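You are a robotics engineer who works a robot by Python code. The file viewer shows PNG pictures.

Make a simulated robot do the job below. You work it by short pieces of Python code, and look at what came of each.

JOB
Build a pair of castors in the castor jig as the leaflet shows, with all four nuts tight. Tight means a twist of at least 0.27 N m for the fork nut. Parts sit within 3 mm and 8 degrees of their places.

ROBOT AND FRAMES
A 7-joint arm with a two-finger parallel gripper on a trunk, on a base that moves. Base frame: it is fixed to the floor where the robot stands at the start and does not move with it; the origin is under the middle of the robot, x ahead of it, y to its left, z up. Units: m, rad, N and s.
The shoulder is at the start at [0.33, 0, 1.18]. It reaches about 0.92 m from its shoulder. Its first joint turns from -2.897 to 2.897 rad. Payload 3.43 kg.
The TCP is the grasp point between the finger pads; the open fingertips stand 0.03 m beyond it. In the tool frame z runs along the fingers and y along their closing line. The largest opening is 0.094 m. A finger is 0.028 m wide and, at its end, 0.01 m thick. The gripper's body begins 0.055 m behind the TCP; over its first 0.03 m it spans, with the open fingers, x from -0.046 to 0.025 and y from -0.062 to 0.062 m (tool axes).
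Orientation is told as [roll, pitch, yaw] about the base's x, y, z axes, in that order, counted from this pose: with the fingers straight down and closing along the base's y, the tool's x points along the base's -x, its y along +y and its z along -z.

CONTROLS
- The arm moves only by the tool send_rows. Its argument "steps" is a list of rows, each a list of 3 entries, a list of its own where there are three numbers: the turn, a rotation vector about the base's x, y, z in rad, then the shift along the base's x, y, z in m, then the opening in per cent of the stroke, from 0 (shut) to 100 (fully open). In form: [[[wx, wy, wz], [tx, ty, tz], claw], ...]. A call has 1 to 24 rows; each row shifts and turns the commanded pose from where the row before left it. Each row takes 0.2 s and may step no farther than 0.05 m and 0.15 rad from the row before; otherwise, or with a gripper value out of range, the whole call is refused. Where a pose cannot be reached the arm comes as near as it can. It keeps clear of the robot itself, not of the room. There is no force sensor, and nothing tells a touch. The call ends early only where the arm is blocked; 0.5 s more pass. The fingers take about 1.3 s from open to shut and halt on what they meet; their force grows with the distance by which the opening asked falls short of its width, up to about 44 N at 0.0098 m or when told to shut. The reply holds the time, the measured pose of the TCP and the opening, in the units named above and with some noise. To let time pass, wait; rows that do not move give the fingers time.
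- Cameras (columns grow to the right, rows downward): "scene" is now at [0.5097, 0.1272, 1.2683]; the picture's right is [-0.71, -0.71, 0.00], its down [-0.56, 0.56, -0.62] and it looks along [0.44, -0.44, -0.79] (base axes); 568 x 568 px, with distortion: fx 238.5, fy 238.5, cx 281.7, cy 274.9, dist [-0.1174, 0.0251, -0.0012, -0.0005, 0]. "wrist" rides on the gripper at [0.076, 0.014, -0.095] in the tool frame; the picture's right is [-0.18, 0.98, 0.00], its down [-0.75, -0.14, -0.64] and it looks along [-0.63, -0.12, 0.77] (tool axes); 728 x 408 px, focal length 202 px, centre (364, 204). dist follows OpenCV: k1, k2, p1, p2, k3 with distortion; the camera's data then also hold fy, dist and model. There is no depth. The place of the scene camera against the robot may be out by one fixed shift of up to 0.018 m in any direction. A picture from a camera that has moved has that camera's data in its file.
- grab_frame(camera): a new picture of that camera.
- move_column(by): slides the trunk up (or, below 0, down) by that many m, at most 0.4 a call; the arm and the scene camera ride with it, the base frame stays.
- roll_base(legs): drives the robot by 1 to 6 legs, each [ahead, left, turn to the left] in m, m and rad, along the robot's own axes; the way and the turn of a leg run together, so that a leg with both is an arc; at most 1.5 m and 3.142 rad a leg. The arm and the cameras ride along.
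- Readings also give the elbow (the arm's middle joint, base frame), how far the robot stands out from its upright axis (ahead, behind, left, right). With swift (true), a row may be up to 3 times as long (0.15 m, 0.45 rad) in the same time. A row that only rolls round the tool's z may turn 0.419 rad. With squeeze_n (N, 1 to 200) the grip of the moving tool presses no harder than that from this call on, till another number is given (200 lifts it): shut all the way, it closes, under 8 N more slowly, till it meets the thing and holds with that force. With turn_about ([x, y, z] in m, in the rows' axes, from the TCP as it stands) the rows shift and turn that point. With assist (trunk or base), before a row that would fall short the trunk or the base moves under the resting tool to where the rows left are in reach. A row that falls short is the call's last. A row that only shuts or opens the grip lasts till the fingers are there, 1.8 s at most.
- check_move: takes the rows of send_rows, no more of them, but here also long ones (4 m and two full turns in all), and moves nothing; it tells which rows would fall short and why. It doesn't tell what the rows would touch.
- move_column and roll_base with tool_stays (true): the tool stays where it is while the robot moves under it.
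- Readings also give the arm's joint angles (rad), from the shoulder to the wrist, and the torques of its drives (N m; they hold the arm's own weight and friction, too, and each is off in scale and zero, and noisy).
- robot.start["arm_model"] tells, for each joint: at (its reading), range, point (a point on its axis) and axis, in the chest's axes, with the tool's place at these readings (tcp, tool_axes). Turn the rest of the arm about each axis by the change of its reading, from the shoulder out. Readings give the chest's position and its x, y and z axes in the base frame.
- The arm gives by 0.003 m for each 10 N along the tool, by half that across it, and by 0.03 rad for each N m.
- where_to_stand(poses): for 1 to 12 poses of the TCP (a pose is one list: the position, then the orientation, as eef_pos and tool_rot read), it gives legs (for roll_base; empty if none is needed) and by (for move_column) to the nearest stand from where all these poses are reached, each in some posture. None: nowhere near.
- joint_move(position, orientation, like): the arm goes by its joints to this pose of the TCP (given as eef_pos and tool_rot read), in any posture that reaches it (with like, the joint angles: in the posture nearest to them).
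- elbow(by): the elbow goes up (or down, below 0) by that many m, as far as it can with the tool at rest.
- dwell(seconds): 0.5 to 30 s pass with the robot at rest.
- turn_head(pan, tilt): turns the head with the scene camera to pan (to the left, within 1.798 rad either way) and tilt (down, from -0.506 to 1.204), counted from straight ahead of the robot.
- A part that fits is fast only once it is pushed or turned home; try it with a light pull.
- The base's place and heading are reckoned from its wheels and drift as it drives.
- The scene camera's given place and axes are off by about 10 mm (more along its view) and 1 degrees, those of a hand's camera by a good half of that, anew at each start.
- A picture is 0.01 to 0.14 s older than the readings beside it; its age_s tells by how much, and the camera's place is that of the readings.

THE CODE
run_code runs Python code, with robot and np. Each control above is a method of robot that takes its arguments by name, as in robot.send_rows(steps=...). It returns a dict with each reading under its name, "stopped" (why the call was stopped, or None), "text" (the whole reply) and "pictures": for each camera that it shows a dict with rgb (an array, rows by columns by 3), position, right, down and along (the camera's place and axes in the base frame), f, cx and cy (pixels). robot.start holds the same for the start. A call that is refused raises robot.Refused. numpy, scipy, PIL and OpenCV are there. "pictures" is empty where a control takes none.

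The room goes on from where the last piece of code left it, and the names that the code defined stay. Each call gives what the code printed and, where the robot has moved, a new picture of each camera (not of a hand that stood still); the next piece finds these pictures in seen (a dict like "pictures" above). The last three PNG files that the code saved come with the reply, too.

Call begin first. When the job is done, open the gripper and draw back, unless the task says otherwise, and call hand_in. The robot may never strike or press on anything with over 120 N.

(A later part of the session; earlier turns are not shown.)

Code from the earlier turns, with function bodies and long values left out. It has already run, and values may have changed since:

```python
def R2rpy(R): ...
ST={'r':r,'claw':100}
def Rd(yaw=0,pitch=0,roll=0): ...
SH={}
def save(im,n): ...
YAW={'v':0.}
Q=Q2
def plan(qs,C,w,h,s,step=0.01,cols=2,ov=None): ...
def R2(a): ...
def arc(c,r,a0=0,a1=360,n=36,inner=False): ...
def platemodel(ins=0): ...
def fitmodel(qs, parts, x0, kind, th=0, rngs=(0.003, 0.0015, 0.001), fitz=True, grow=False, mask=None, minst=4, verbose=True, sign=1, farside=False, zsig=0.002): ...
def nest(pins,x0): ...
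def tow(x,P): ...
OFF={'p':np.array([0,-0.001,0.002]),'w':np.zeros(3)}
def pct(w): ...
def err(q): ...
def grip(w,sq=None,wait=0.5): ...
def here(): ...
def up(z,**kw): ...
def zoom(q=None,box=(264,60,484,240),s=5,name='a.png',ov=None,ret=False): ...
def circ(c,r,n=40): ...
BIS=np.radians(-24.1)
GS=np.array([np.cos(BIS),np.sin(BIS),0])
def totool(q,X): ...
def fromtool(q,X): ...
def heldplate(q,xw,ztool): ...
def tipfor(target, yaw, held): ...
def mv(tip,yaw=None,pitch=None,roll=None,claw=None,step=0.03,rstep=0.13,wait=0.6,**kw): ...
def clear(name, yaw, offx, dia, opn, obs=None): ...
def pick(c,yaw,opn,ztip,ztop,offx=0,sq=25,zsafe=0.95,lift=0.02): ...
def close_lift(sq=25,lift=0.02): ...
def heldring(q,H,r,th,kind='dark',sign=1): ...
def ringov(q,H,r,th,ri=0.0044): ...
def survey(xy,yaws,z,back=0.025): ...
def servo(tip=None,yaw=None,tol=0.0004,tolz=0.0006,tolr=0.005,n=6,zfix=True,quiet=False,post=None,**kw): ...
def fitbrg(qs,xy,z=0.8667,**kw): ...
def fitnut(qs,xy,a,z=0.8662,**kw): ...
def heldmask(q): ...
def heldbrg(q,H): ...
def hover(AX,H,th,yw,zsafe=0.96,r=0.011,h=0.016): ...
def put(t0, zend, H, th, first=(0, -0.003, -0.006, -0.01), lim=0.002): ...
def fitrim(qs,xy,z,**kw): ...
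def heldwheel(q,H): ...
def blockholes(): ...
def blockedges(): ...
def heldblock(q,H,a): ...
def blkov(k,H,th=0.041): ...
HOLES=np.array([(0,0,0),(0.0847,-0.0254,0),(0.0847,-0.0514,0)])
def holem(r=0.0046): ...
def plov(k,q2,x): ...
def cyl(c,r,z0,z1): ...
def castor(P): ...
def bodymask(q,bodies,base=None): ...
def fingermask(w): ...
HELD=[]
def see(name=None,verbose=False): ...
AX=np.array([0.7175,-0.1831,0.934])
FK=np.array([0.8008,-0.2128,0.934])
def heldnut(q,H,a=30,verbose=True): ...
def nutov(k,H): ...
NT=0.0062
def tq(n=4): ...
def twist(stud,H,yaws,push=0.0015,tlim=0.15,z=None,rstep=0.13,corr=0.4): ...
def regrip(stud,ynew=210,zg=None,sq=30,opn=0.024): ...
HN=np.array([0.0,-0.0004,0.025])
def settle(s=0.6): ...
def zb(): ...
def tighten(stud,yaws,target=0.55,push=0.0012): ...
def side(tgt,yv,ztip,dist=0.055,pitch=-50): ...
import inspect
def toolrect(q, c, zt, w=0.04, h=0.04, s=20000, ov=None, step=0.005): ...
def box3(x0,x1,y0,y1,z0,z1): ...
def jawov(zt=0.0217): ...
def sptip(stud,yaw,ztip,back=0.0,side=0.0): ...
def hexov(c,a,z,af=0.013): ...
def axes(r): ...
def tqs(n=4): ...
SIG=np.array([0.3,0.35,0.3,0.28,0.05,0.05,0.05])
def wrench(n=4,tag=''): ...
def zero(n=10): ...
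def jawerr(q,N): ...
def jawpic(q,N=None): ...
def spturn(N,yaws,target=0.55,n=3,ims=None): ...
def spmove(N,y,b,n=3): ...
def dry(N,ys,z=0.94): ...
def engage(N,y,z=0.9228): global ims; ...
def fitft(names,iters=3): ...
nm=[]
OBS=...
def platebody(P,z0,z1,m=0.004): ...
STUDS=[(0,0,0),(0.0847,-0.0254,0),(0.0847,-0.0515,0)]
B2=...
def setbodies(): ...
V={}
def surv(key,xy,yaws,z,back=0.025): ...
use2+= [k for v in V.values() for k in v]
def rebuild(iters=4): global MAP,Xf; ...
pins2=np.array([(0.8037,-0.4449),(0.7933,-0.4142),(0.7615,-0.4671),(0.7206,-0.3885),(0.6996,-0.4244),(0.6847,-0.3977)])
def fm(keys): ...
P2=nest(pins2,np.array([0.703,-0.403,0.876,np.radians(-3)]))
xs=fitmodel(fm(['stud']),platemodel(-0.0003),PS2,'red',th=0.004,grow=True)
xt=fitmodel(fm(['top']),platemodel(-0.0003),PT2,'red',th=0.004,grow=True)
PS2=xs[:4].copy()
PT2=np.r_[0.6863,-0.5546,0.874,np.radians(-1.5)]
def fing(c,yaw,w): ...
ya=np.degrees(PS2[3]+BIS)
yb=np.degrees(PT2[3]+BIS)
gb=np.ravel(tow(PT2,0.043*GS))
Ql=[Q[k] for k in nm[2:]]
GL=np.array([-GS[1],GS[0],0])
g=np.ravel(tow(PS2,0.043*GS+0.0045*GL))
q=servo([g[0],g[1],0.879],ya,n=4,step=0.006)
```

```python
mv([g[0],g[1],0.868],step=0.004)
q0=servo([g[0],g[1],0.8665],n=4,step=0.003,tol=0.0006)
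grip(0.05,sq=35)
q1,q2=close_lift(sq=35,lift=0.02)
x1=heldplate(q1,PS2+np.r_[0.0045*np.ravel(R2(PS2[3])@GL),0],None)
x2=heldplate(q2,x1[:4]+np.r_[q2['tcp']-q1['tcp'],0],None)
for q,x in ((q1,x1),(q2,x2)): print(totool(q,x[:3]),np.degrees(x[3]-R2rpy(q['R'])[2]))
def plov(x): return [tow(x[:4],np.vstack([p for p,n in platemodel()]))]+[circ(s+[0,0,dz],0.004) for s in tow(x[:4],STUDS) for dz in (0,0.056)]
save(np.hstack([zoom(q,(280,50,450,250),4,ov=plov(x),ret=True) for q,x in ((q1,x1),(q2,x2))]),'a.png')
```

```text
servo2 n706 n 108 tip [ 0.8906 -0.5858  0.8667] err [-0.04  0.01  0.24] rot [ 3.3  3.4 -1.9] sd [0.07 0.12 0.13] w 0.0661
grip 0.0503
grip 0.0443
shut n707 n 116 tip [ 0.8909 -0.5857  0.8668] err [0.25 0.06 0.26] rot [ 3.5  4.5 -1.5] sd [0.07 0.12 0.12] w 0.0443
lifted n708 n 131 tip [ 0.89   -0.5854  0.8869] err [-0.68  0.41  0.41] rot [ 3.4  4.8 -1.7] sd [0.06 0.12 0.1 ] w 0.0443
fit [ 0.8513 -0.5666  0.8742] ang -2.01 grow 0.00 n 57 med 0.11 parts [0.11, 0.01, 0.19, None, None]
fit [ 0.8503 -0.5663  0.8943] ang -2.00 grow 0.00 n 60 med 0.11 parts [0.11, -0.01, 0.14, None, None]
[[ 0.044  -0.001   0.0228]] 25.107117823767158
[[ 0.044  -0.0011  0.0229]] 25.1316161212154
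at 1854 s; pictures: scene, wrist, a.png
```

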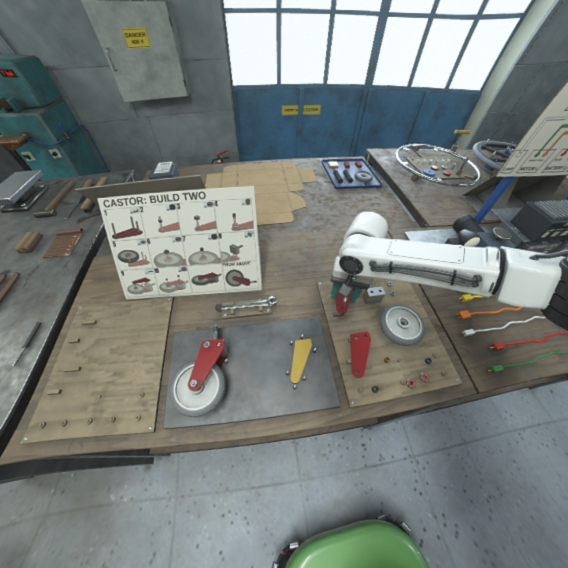

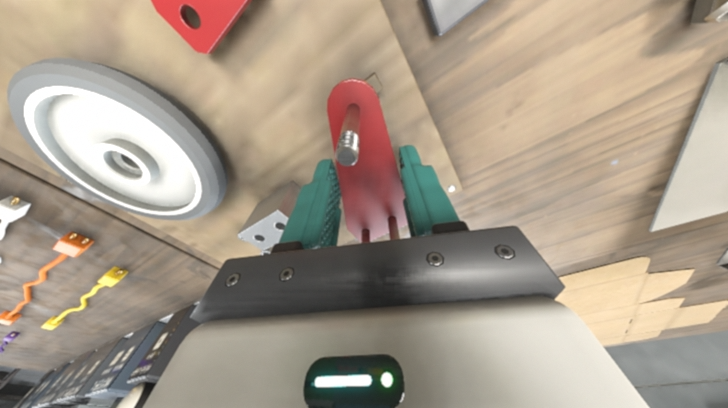

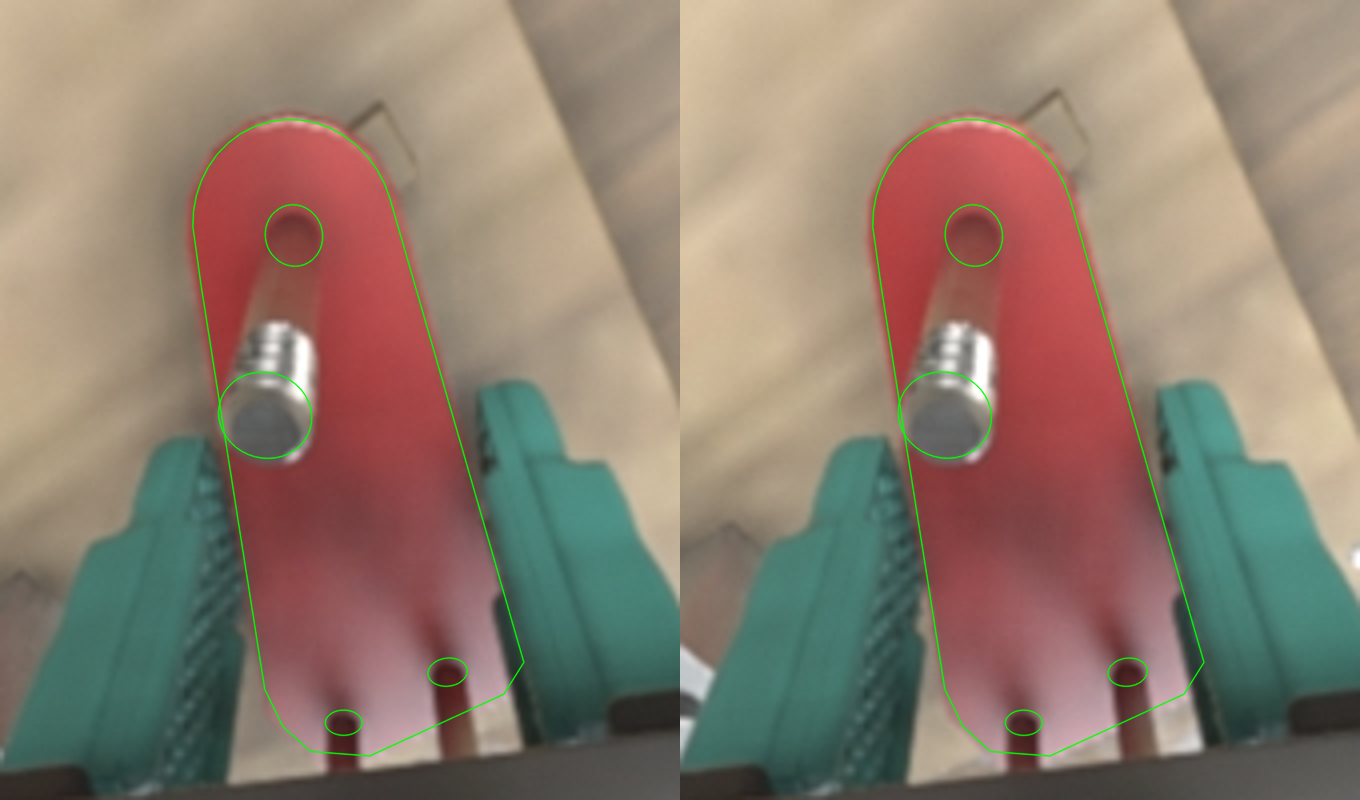

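```python
HP=totool(q2,x2[:3])[0];AP=np.degrees(x2[3]-R2rpy(q2['R'])[2])
HELD[:]=[totool(q2,platebody(x2[:4],x2[2]-0.004,x2[2],0.002))]+[totool(q2,cyl(s,0.006,x2[2],x2[2]+0.06)) for s in tow(x2[:4],STUDS)]
del B2['stud'];B2['rests1']=[box3(0.845,0.858,-0.595,-0.546,0.86,0.871),box3(0.897,0.911,-0.617,-0.57,0.86,0.871)];setbodies()
yn=np.degrees(P2[3])-AP
up(0.935,step=0.015,wait=0)
tn=tipfor([P2[0],P2[1],0.876],yn,HP);print(tn,yn)
mv([tn[0],tn[1],0.935],yn,step=0.02)
q=servo([tn[0],tn[1],0.90],yn,n=4,step=0.01)
q=servo([tn[0],tn[1],0.880],yn,step=0.005,tolr=0.006)
x3=heldplate(q,np.r_[fromtool(q,HP)[0],R2rpy(q['R'])[2]+np.radians(AP)],None);print(totool(q,x3[:3]),np.degrees(x3[3]-R2rpy(q['R'])[2]),P2)
save(zoom(q,(280,50,450,250),5,ov=plov(x3)+[circ([*p,0.8765],0.004) for p in pins2],ret=True),'a.png')
```

```text
[ 0.7427 -0.4229  0.8689] -27.96243140345484
servo3 n712 n 76 tip [ 0.7423 -0.4227  0.9   ] err [-0.39  0.28 -0.02] rot [ 1.7  2.7 -2.2] sd [0.11 0.13 0.1 ] w 0.0443
servo2 n715 n 62 tip [ 0.7425 -0.4233  0.88  ] err [-0.13 -0.37  0.02] rot [ 1.9  2.9 -2.1] sd [0.11 0.13 0.1 ] w 0.0443
fit [ 0.7033 -0.4036  0.8873] ang -2.98 grow 0.00 n 65 med 0.11 parts [0.1, 0.02, 0.29, 0.26, 0.34]
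[[ 0.0439 -0.001   0.0229]] 25.109046821131077 [ 0.7033 -0.4032  0.876  -0.0494]
at 1867 s; pictures: scene, wrist, a.png
```

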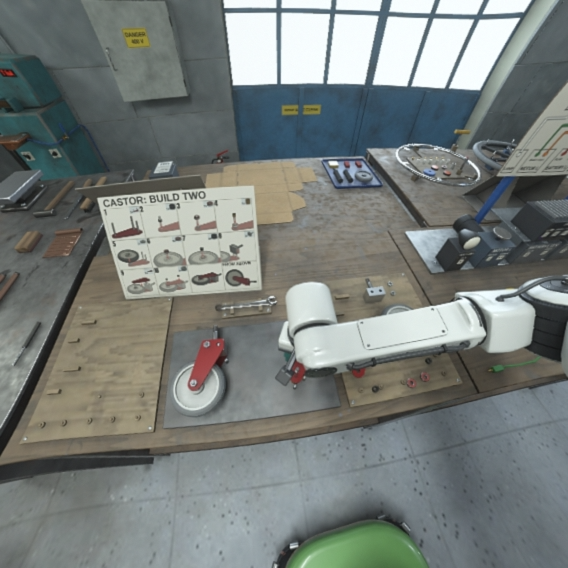

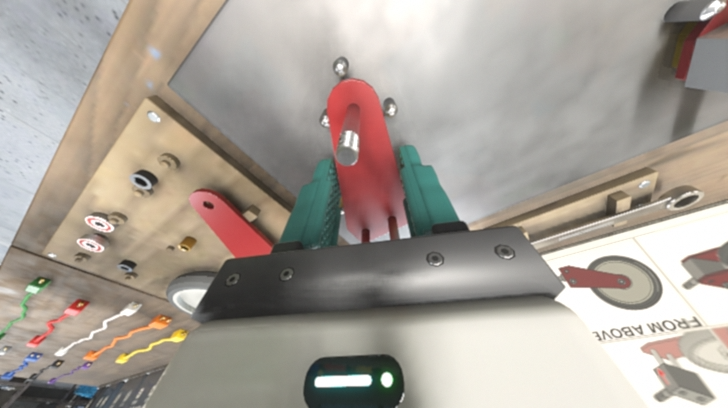

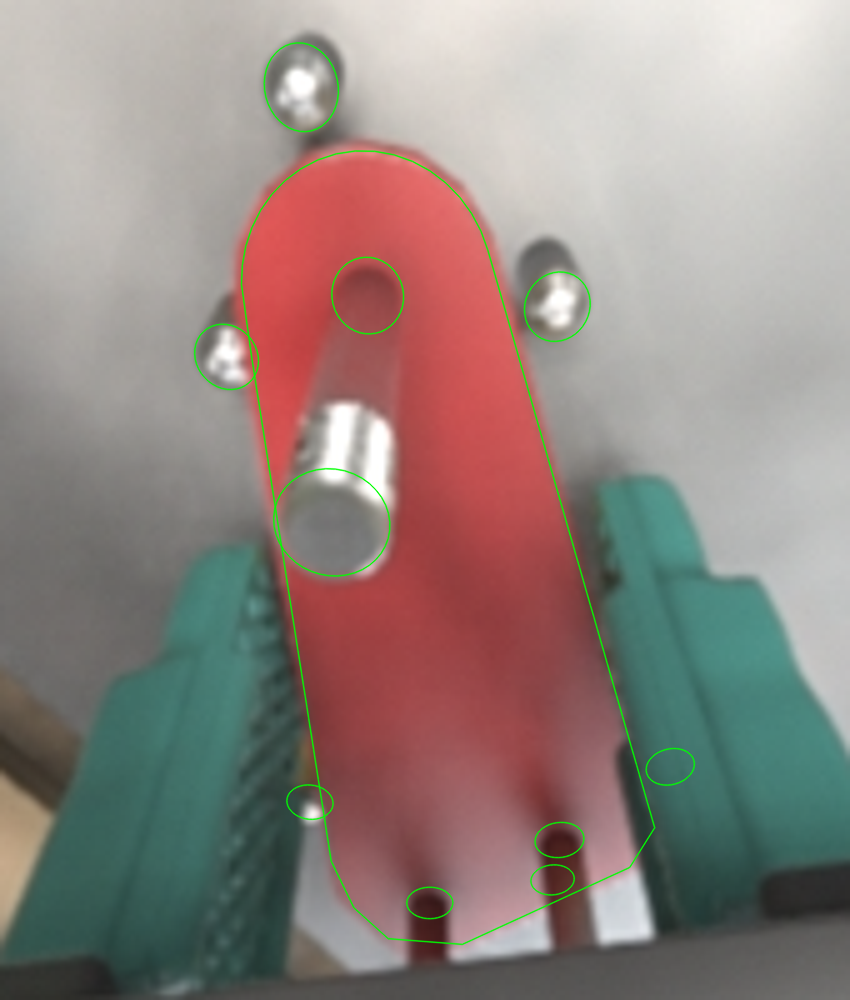

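```python
F0={}
def fzero(n=6): F0['m']=tqs(n)[0]
def force(n=3):
    m=tqs(n)[0];Ps,As,tcp=axes(ST['r']);J=tcp+0.025*Rd(YAW['v'])[:,2];A=np.c_[np.cross(As,J-Ps),As];sg=SIG*np.sqrt(1/n+1/6)
    H=(A/sg[:,None]**2).T@A+np.diag([1e-3,1e-3,1e-3,1/0.08**2,1/0.08**2,1e-3]);return np.linalg.solve(H,(A/sg[:,None]**2).T@(m-F0['m']))
def lower(xy,zs,flim=3.5,step=0.002,corr=0.3):
    out=[]
    for z in zs:
        mv([xy[0],xy[1],z],step=step,wait=0);f=force(2);q=see();e,w=err(q);out.append(q)
        print('z %.4f tip %.4f err'%(z,q['tip'][2]),np.round(e*1e3,1),'rot',np.round(w*1e3,1),'F',np.round(f[:3],1),'n',q['n'])
        if f[2]<-flim: print('CONTACT');break
        if np.hypot(*f[:2])<1.2: OFF['p'][:2]+=corr*e[:2]*(q['sd'][:2]<0.0004)
    return out
fzero()
o=lower(tn,[0.877,0.875,0.873,0.871,0.8695,0.8685,0.8675,0.8668])
q=o[-1];x3=heldplate(q,np.r_[fromtool(q,HP)[0],R2rpy(q['R'])[2]+np.radians(AP)],None)
save(zoom(q,(280,50,450,250),5,ov=plov(x3)+[circ([*p,0.8765],0.004) for p in pins2],ret=True),'a.png')
```

```text
z 0.8770 tip 0.8770 err [-0.1 -0.4 -0. ] rot [ 2.2  2.5 -1.9] F [ 0.4 -0.5 -1.1] n 60
z 0.8750 tip 0.8745 err [ 0.3 -0.4 -0.5] rot [ 1.7  2.7 -2.1] F [-0.1 -0.2  0.7] n 59
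z 0.8730 tip 0.8730 err [ 0.1 -0.1  0. ] rot [ 0.8  1.1 -2.5] F [ 1.3 -0.2 -2.3] n 57
z 0.8710 tip 0.8721 err [-0.   0.5  1.1] rot [ 0.3  1.1 -2.8] F [ 1.8  0.1 -3.8] n 57
CONTACT
fit [ 0.7034 -0.4024  0.8793] ang -3.53 grow 0.00 n 58 med 0.13 parts [0.12, -0.02, 0.25, 0.81, None]
at 1877 s; pictures: scene, wrist, a.png
```

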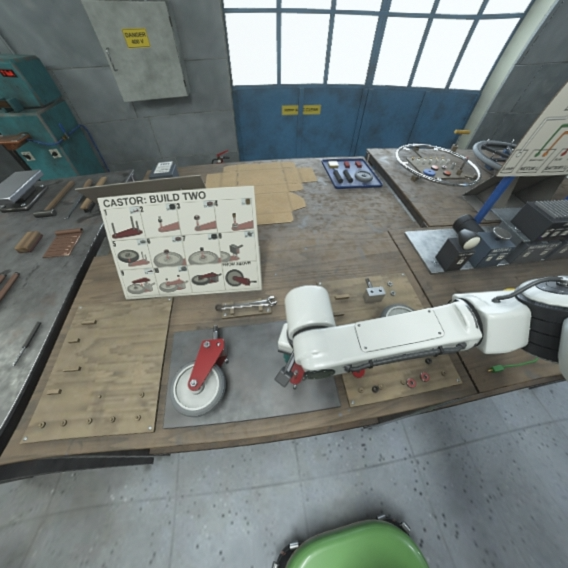

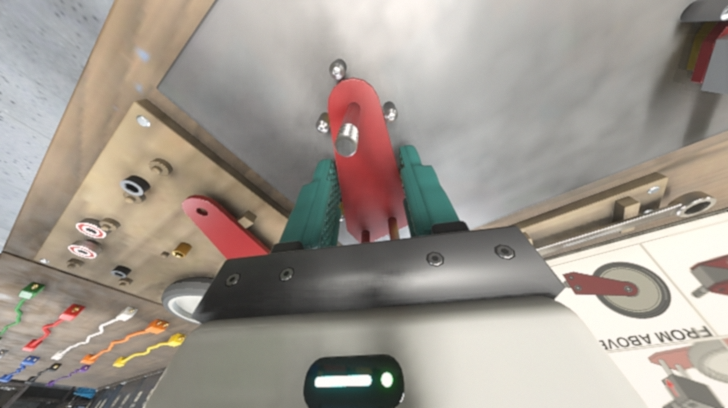

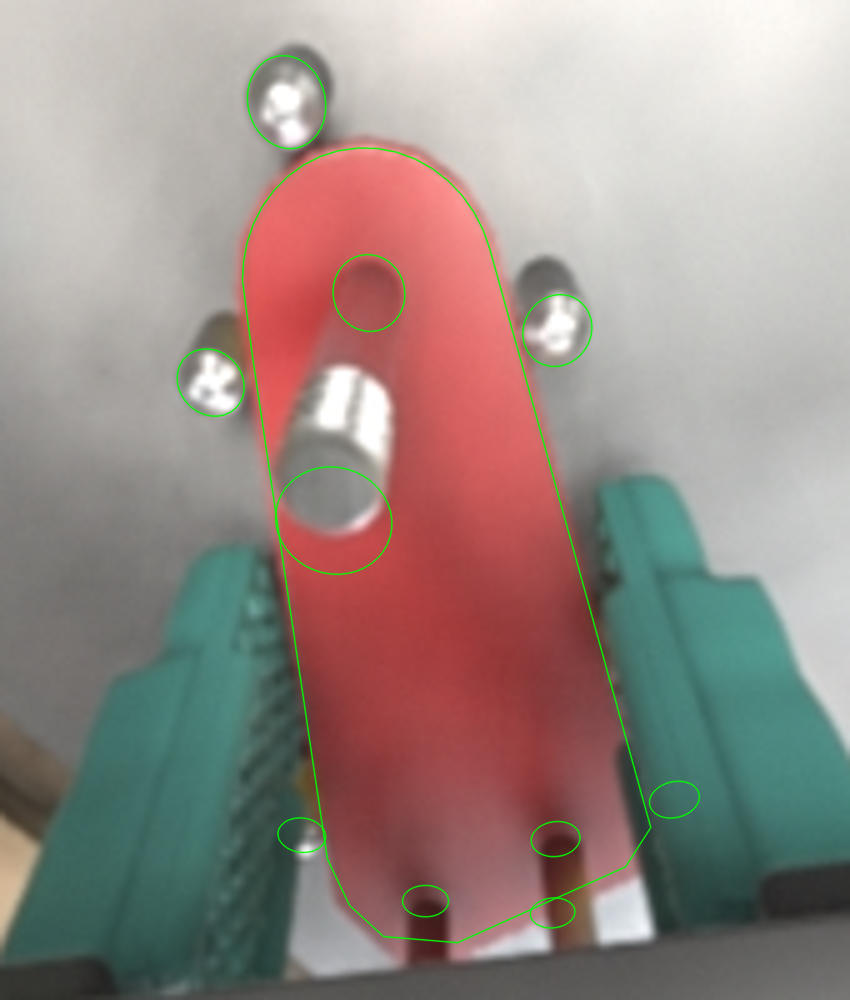

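```python
tn2=tn+[-0.0009,0.0001,0]
o=lower(tn,[0.873]);o=lower(tn2,[0.873,0.8715,0.870,0.869,0.868,0.867],flim=5,corr=0)
q=o[-1];x3=heldplate(q,np.r_[fromtool(q,HP)[0],R2rpy(q['R'])[2]+np.radians(AP)],None)
save(zoom(q,(280,50,450,250),5,ov=plov(x3)+[circ([*p,0.8765],0.004) for p in pins2],ret=True),'a.png')
```

```text
z 0.8730 tip 0.8728 err [ 0.6  0.5 -0.2] rot [ 0.8  1.7 -1.9] F [-0.3 -0.5  1.3] n 57
z 0.8730 tip 0.8731 err [0.7 0.6 0.1] rot [ 1.5  3.5 -2.4] F [ 0.1 -0.3  0.1] n 57
z 0.8715 tip 0.8713 err [ 0.8  0.2 -0.2] rot [ 2.6  4.7 -2.6] F [ 0.5  0.1 -1.7] n 57
z 0.8700 tip 0.8699 err [ 0.8  0.2 -0.1] rot [ 2.4  4.1 -2.2] F [ 0.6  0.1 -2.5] n 56
z 0.8690 tip 0.8687 err [ 0.1  0.5 -0.3] rot [ 1.7  3.4 -2.1] F [ 0.3 -0.1 -0.8] n 56
z 0.8680 tip 0.8687 err [0.  0.  0.7] rot [ 2.6  2.5 -1.1] F [-0.4 -1.8 -2.2] n 56
z 0.8670 tip 0.8687 err [ 0.1 -0.1  1.7] rot [ 1.3  0.2 -0.4] F [-1.9 -0.6 -3.7] n 56
fit [ 0.7029 -0.4033  0.8759] ang -2.99 grow 0.00 n 55 med 0.17 parts [0.12, -0.02, 0.37, None, None]
at 1888 s; pictures: scene, wrist, a.png
```

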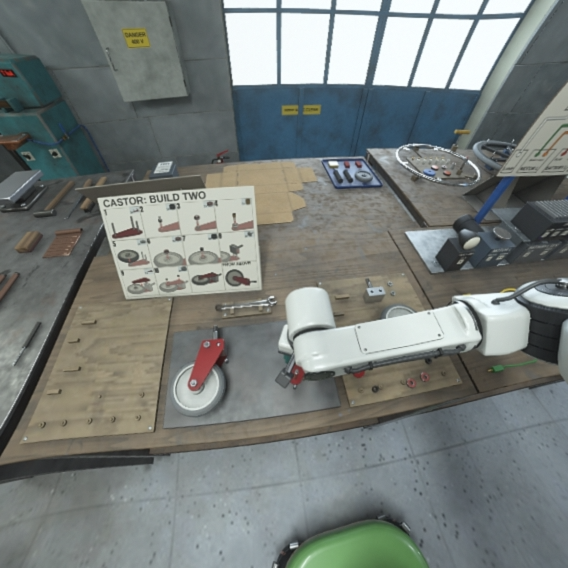

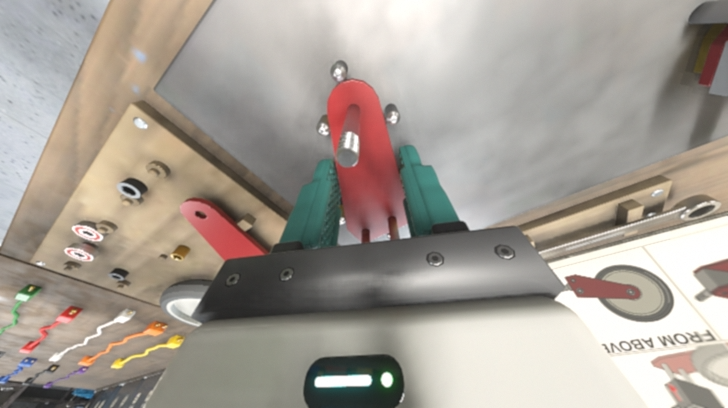

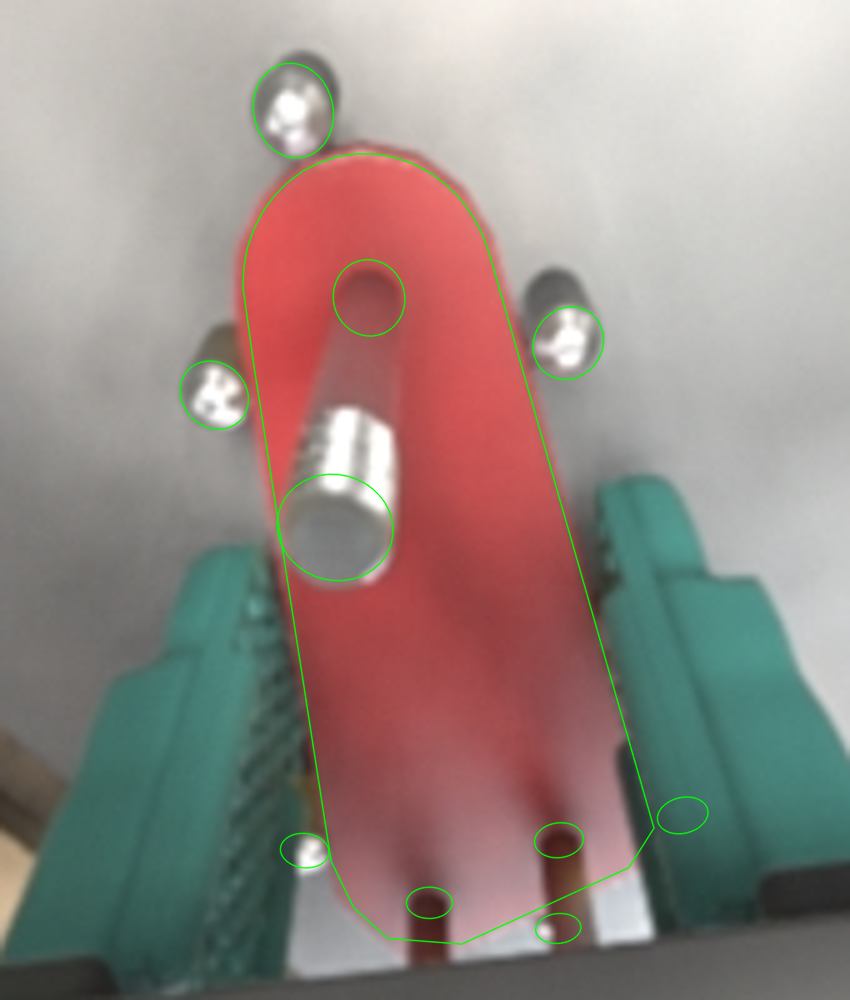

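```python
mv([tn2[0],tn2[1],0.8683],step=0.002);grip(0.058);HELD[:]=[]
P2=np.r_[x3[:2],0.876,x3[3]]
B2['nest']=[platebody(P2,0.862,0.881,0.009)]+[cyl(s,0.006,0.87,0.936) for s in tow(P2,STUDS)];setbodies()
up(0.955,step=0.01,wait=0)
V['nest2']=[q['name'] for q in survey((0.745,-0.425),[-70,-10,50,110,170],0.955)]
xs=fitmodel(fm(['nest2']),platemodel(-0.0003),P2,'red',th=0.004,grow=True)
qs=[Q[k] for k in V['nest2']];S=tow(xs[:4],STUDS)
save(np.vstack([plan(qs,[*S[j][:2],0.934 if j<2 else 0.9245],0.02,0.02,15000,0.005,cols=5,ov=[circ(S[j],0.003)]) for j in range(3)]),'a.png');print(S)
```

```text
grip 0.0586
 n727 n 91 tip [ 0.754  -0.4491  0.9549] err [ 0.41 -0.64 -0.06] rot [-1.2  0.1 -3.4] sd [0.12 0.18 0.14] w 0.0586
 n728 n 95 tip [ 0.7702 -0.4294  0.9551] err [ 0.54 -0.01  0.06] rot [-3.3 -3.2 -2.7] sd [0.12 0.16 0.1 ] w 0.0586
 n729 n 88 tip [ 0.7605 -0.4061  0.9546] err [-0.53 -0.27 -0.4 ] rot [-1.7  1.2 -3.3] sd [0.12 0.15 0.11] w 0.0586
 n730 n 79 tip [ 0.7368 -0.402   0.955 ] err [ 0.39 -0.54 -0.01] rot [-2.2 -1.1 -1.5] sd [0.11 0.15 0.15] w 0.0586
 n731 n 56 tip [ 0.72   -0.4207  0.9543] err [-0.4  -0.07 -0.7 ] rot [-0.3  0.  -1.3] sd [0.13 0.2  0.12] w 0.0586
fit [ 0.703  -0.4033  0.8766] ang -3.00 grow 0.11 n 511 med 0.17 parts [-0.08, 0.41, 0.01, -0.03, 0.09]
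[[ 0.703  -0.4033  0.8766]
 [ 0.7863 -0.4331  0.8766]
 [ 0.7849 -0.4592  0.8766]]
at 1907 s; pictures: scene, wrist, a.png
```

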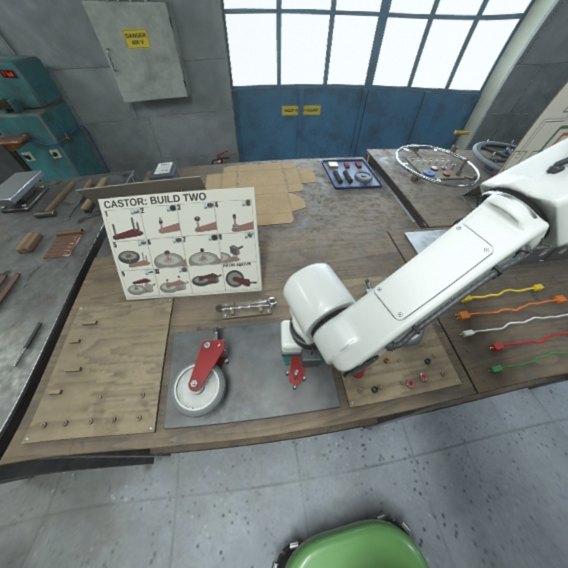

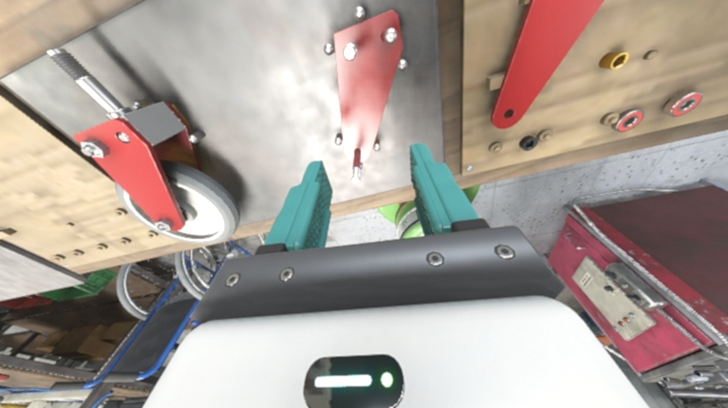

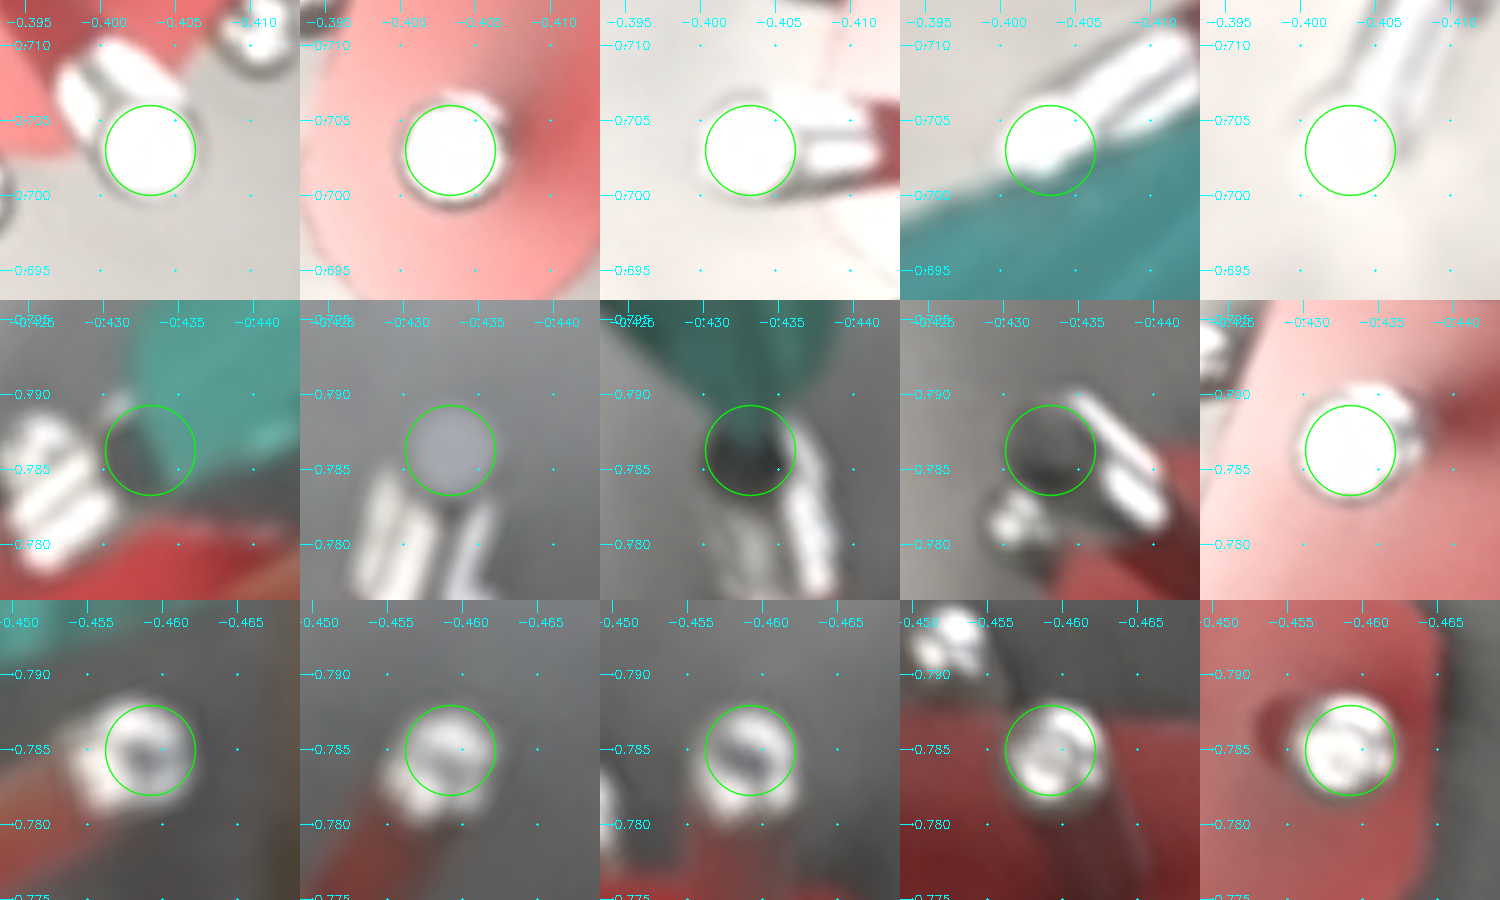

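```python
AX1,FK1=AX.copy(),FK.copy();P2=xs[:4].copy()
AX=np.array([0.7029,-0.4033,0.934]);FK=np.array([0.7862,-0.4331,0.934]);PN=np.array([0.7848,-0.4591,0.9245])
use2+=V['nest2'];rebuild(2)
rows=[]
for c,ks,r in (((0.6398,-0.5830,0.8678),V['sA']+V['sB'][1:3],0.0072),((0.670,-0.7493,0.8678),V['sB'][:3]+V['sA'][:2]+V['wheel'][1:2],0.0072),((0.699,-0.6405,0.8715),V['sA'][1:]+V['sB'][:3],0.006)):
    rows.append(plan([Q[k] for k in ks],c,0.03,0.03,8500,0.005,cols=6,ov=[circ(c,r),circ(c,0.0042)]))
save(np.vstack(rows),'a.png')
```

```text
0 good 618 [133 361 124] err 0.00016 c [-2.49 -2.93 -0.78 -1.08 -2.28 -3.14  0.43] z [np.float64(0.86), np.float64(0.8499), np.float64(0.8619)] [0.43 0.44 0.4  0.4  0.5  0.5 ]
1 good 618 [133 361 124] err 0.00016 c [-2.49 -2.93 -0.78 -1.08 -2.28 -3.14  0.43] z [np.float64(0.86), np.float64(0.8499), np.float64(0.8619)] [0.43 0.44 0.4  0.4  0.5  0.5 ]
[-0.   -0.    0.   -0.03  0.01 -0.02]
at 1907 s; pictures: a.png
```

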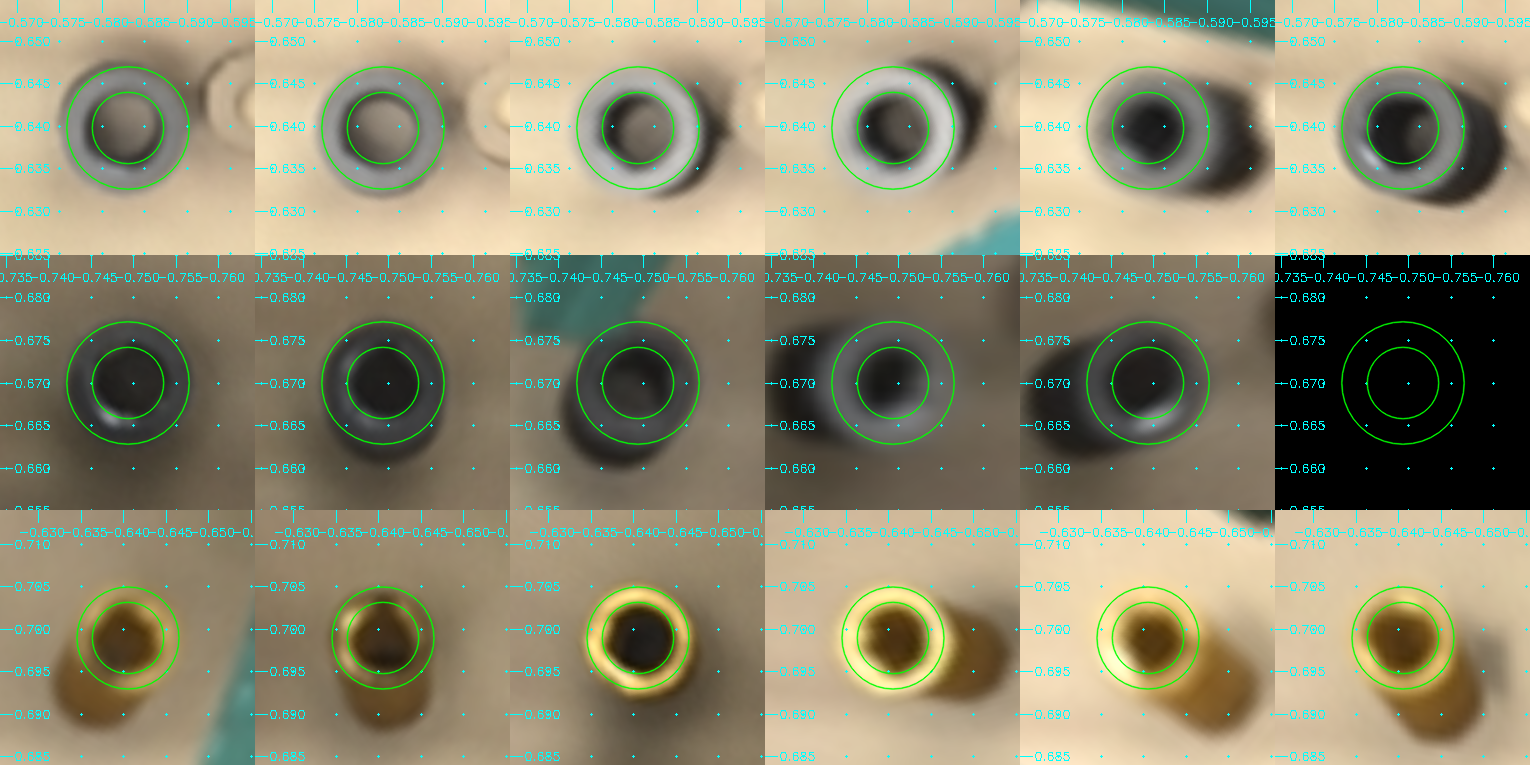

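```python
OBS.update(sleeve=(0.6988,-0.6405,0.006),sp1=(0.6396,-0.5829,0.0072),sp2=(0.670,-0.7493,0.0072),b1=(0.6304,-0.6761,0.011),b2=(0.6345,-0.7142,0.011),g1=(0.6448,-0.5500,0.0063),g2=(0.6422,-0.5988,0.0063),g3=(0.6383,-0.6590,0.0063),g4=(0.6305,-0.7745,0.0063),g5=(0.679,-0.777,0.0063),g6=(0.6895,-0.6735,0.004),tp=(0.6863,-0.5546,0.015),tp2=(0.71,-0.565,0.019),wh=(0.7798,-0.7244,0.06))
for n,d in (('sp1',0.0144),('sp2',0.0144),('b1',0.022),('b2',0.022),('sleeve',0.012)):
    res=sorted([(clear(n,y,0,d,d+0.012),y) for y in range(-85,91,5)],reverse=True);print(n,res[:5])
```

```text
sp1 [((0.001, 'g2'), -80), ((0.0, 'g2'), -85), ((-0.0003, 'g2'), -75), ((-0.0013, 'g2'), 90), ((-0.0017, 'g2'), -70)]
sp2 [((0.01, 'g5'), -70), ((0.0098, 'g5'), -75), ((0.009, 'g5'), -65), ((0.0089, 'g5'), -80), ((0.0082, 'g5'), -60)]
b1 [((0.0057, 'g3'), 65), ((0.0043, 'g3'), 70), ((0.0041, 'g3'), 60), ((0.0027, 'g3'), 75), ((0.0026, 'g3'), 55)]
b2 [((0.0154, 'b1'), -85), ((0.0147, 'b1'), -80), ((0.0141, 'b1'), 90), ((0.0134, 'b1'), -75), ((0.0129, 'b1'), 85)]
sleeve [((0.017, 'g6'), 75), ((0.0165, 'g6'), 70), ((0.0163, 'g6'), 80), ((0.0158, 'g6'), 65), ((0.0157, 'g6'), 85)]
at 1907 s; pictures: none, as the robot has not moved
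```

```python
q0=pick(OBS['sp2'],-70,0.027,0.8613,0.8678)
q1,q2=close_lift(25)
th=0.0078;H=totool(q1,[*OBS['sp2'][:2],0.8678])[0];print(H)
H1=heldring(q2,np.r_[H[0],-0.0003,H[2]],0.0072,th);print(H1)
save(np.hstack([zoom(k,(330,110,410,200),8,ov=ringov(k,H1,0.0072,th),ret=True) for k in (q1,q2)]),'b.png')
```

```text
servo2 n734 n 16 tip [ 0.67   -0.7493  0.8875] err [-0.04 -0.04 -0.31] rot [1.2 2.1 1.2] sd [0.11 0.22 0.25] w 0.0272
servo3 n738 n 10 tip [ 0.6695 -0.7499  0.871 ] err [-0.49 -0.64 -0.77] rot [2.  1.3 1.6] sd [0.13 0.26 0.45] w 0.0272
servo1 n740 n 9 tip [ 0.6697 -0.749   0.8609] err [-0.34  0.26 -0.37] rot [1.3 1.7 1.1] sd [0.17 0.28 0.55] w 0.0272
grip 0.0138
shut n741 n 10 tip [ 0.6702 -0.7494  0.8612] err [ 0.15 -0.08 -0.13] rot [2.3 2.3 1.2] sd [0.14 0.3  0.42] w 0.0138
lifted n742 n 16 tip [ 0.6694 -0.7489  0.8817] err [-0.58  0.36  0.44] rot [2.8 2.5 1.8] sd [0.11 0.24 0.32] w 0.0138
[ 0.0001 -0.0001  0.0234]
fit [ 0.6691 -0.7488  0.8884] ang 0.00 grow 0.00 n 22 med 0.02 parts [-0.01]
[ 0.0002 -0.0002  0.0234]
at 1931 s; pictures: scene, wrist, b.png
```

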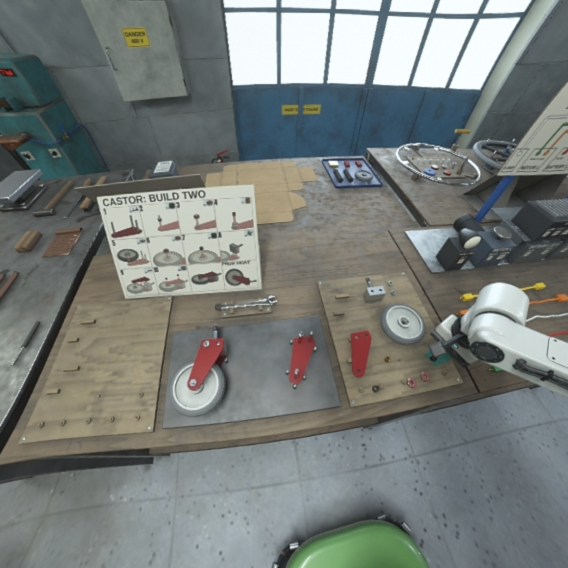

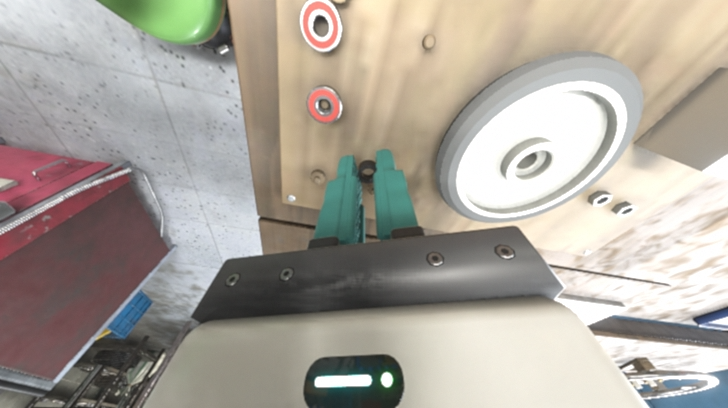

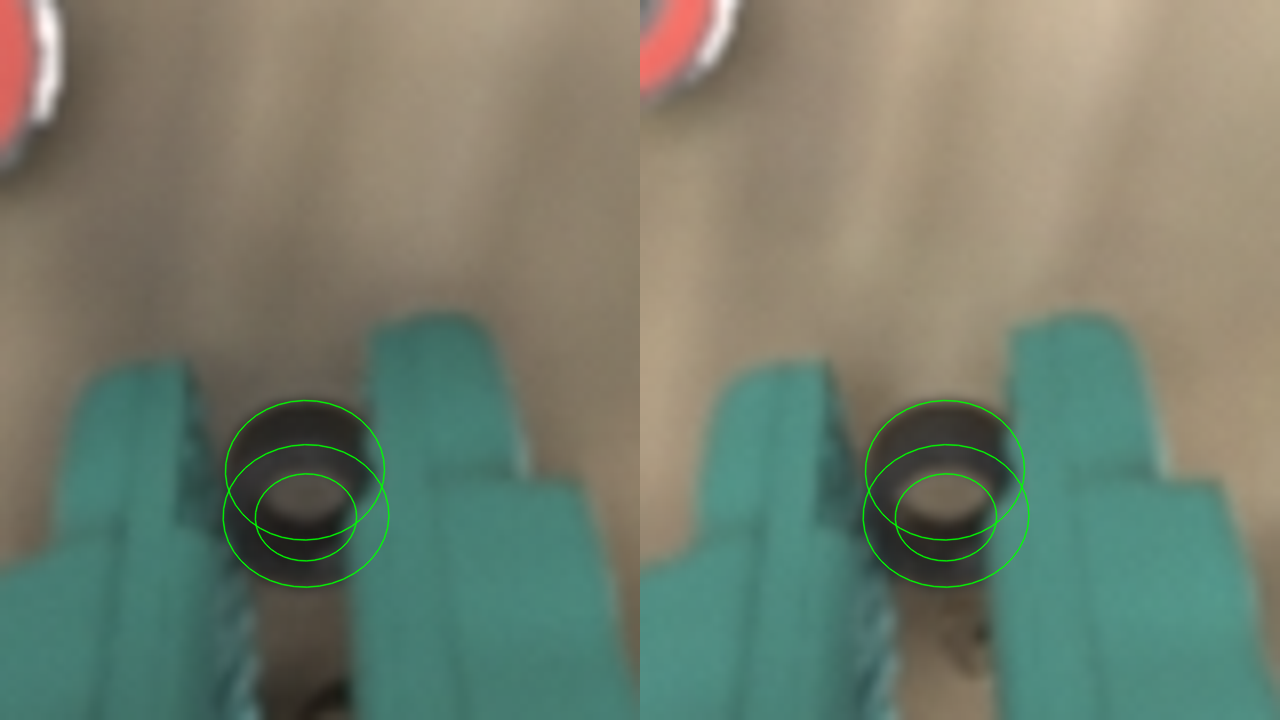

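```python
H=H1.copy();H[1]=-0.0003
t0_=hover(AX,H,th,0,r=0.0072)
```

```text
servo2 n745 n 89 tip [ 0.7032 -0.4032  0.9512] err [ 0.1  -0.17 -0.  ] rot [ 0.3  1.5 -1.7] sd [0.12 0.15 0.12] w 0.0138
servo5 n751 n 87 tip [ 0.7032 -0.4026  0.938 ] err [ 0.12  0.38 -0.14] rot [ 0.4  1.1 -1.9] sd [0.11 0.15 0.11] w 0.0138
at 1945 s; pictures: scene, wrist, a.png
```

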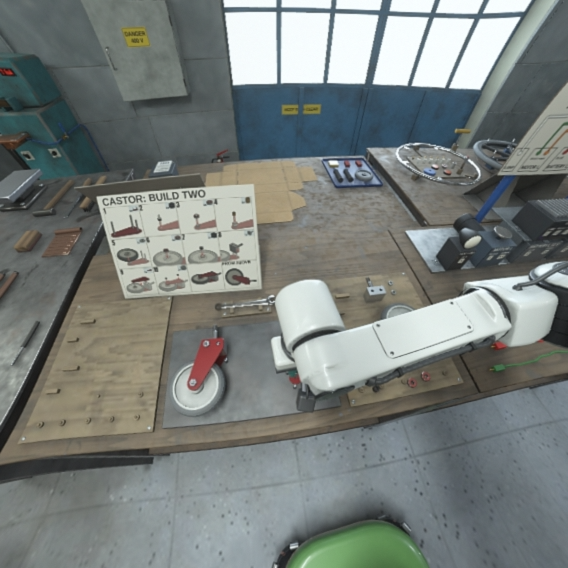

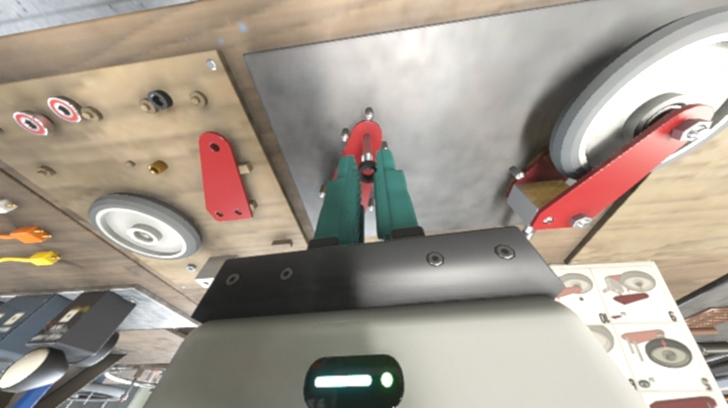

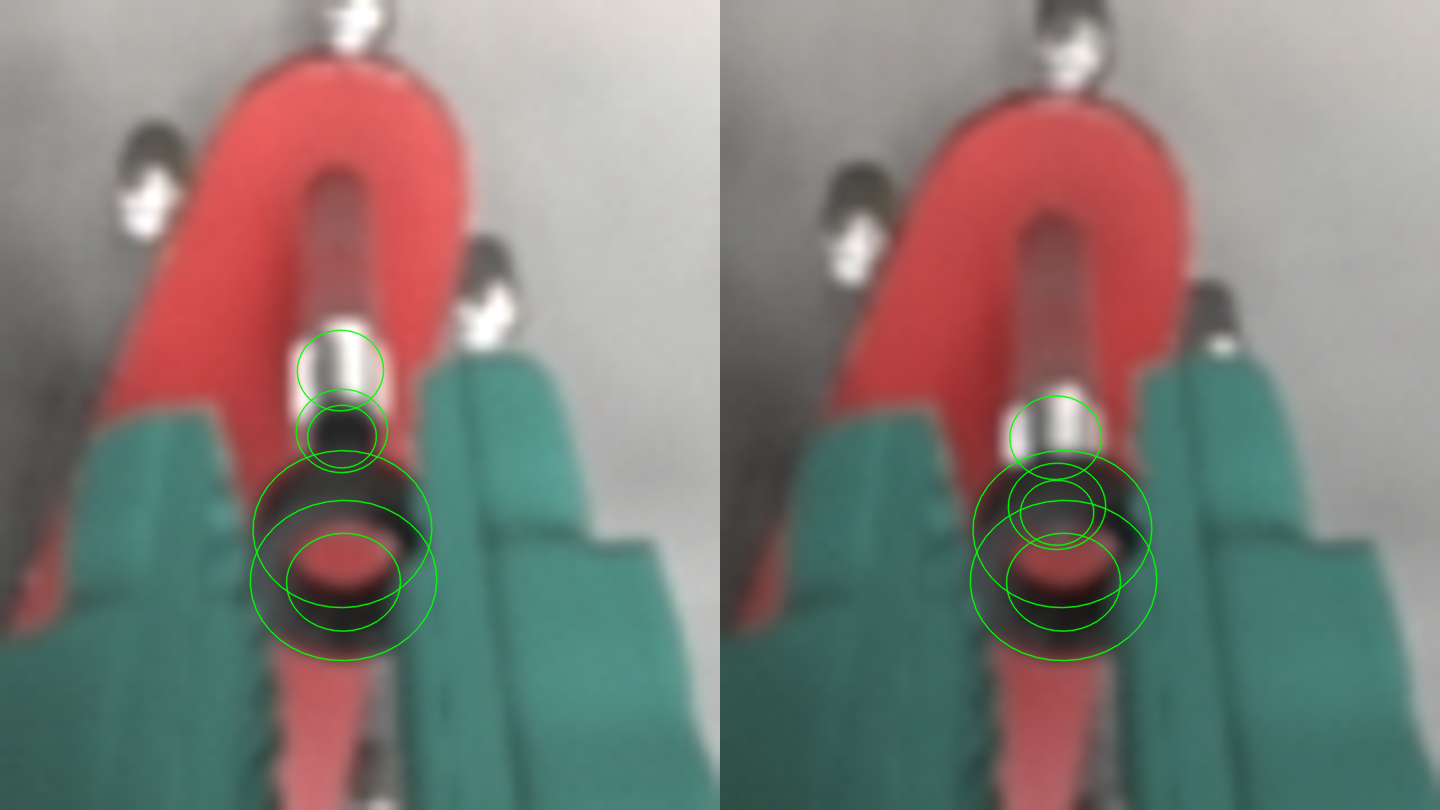

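```python
def slide(t0,zend,flim=3.5):
    fzero(5);z0=t0[2]
    zs=[z0+d for d in (0.0005,-0.001,-0.003,-0.006,-0.010) if z0+d>zend+0.001]
    o=lower(t0,zs,flim=flim,corr=0.4)
    if len(o)<len(zs) or err(o[-1])[0][2]>0.002: return o,False
    z2=list(np.linspace(zs[-1],zend+0.002,int(np.ceil((zs[-1]-zend)/0.008))+1)[1:])+[zend]
    o2=lower(t0,z2,flim=flim,step=0.003,corr=0.4)
    return o+o2,len(o2)==len(z2)
o,ok=slide(t0_,0.882);print(ok)
ims=[zoom(o[-1],(330,110,410,200),8,ret=True)]
if ok:
    grip(0.024);q=see();ims.append(zoom(q,(330,110,410,200),8,ret=True));up(0.95,step=0.012);q=see();ims.append(zoom(q,(330,80,410,170),8,ret=True))
save(np.hstack(ims),'a.png')
```

```text
z 0.9357 tip 0.9348 err [-0.6  0.6 -0.9] rot [ 0.1  1.2 -2. ] F [-0.2  0.3  0.5] n 83
z 0.9342 tip 0.9337 err [-0.   0.5 -0.4] rot [ 0.4  2.  -2. ] F [-0.   0.   0.5] n 85
z 0.9322 tip 0.9323 err [0.  0.4 0.1] rot [ 0.3  0.7 -1.9] F [ 0.3 -0.1  0.6] n 87
z 0.9292 tip 0.9287 err [ 0.2 -0.5 -0.4] rot [ 0.6  1.1 -1.6] F [-0.1  0.1  0.8] n 86
z 0.9252 tip 0.9250 err [-0.3 -0.3 -0.2] rot [ 0.5  0.8 -1.8] F [-0.3  0.1  0.7] n 81
z 0.9183 tip 0.9185 err [ 0.1 -0.2  0.2] rot [ 0.4  1.4 -1.8] F [ 0.1  0.1 -0.6] n 79
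z 0.9114 tip 0.9117 err [0.2 0.1 0.2] rot [ 0.   1.7 -1.9] F [-0.3  0.1  0.5] n 74
z 0.9046 tip 0.9041 err [-0.2  0.6 -0.5] rot [ 0.4  1.9 -1.7] F [-0.2 -0.1  1.1] n 72
z 0.8977 tip 0.8971 err [ 0.9  0.2 -0.6] rot [ 0.9  0.8 -1.9] F [-0.3  0.   0.8] n 63
z 0.8909 tip 0.8900 err [ 0.2 -0.7 -0.9] rot [-0.1  1.1 -1.8] F [-0.5  0.4  0.4] n 57
z 0.8840 tip 0.8826 err [-0.   0.3 -1.4] rot [ 0.8  2.4 -1.7] F [-0.6  0.1  0.5] n 51
z 0.8820 tip 0.8812 err [ 0.1  0.4 -0.8] rot [ 0.6  1.9 -1.6] F [-0.4  0.3  0.3] n 49
True
grip 0.0239
at 1973 s; pictures: scene, wrist, a.png
```

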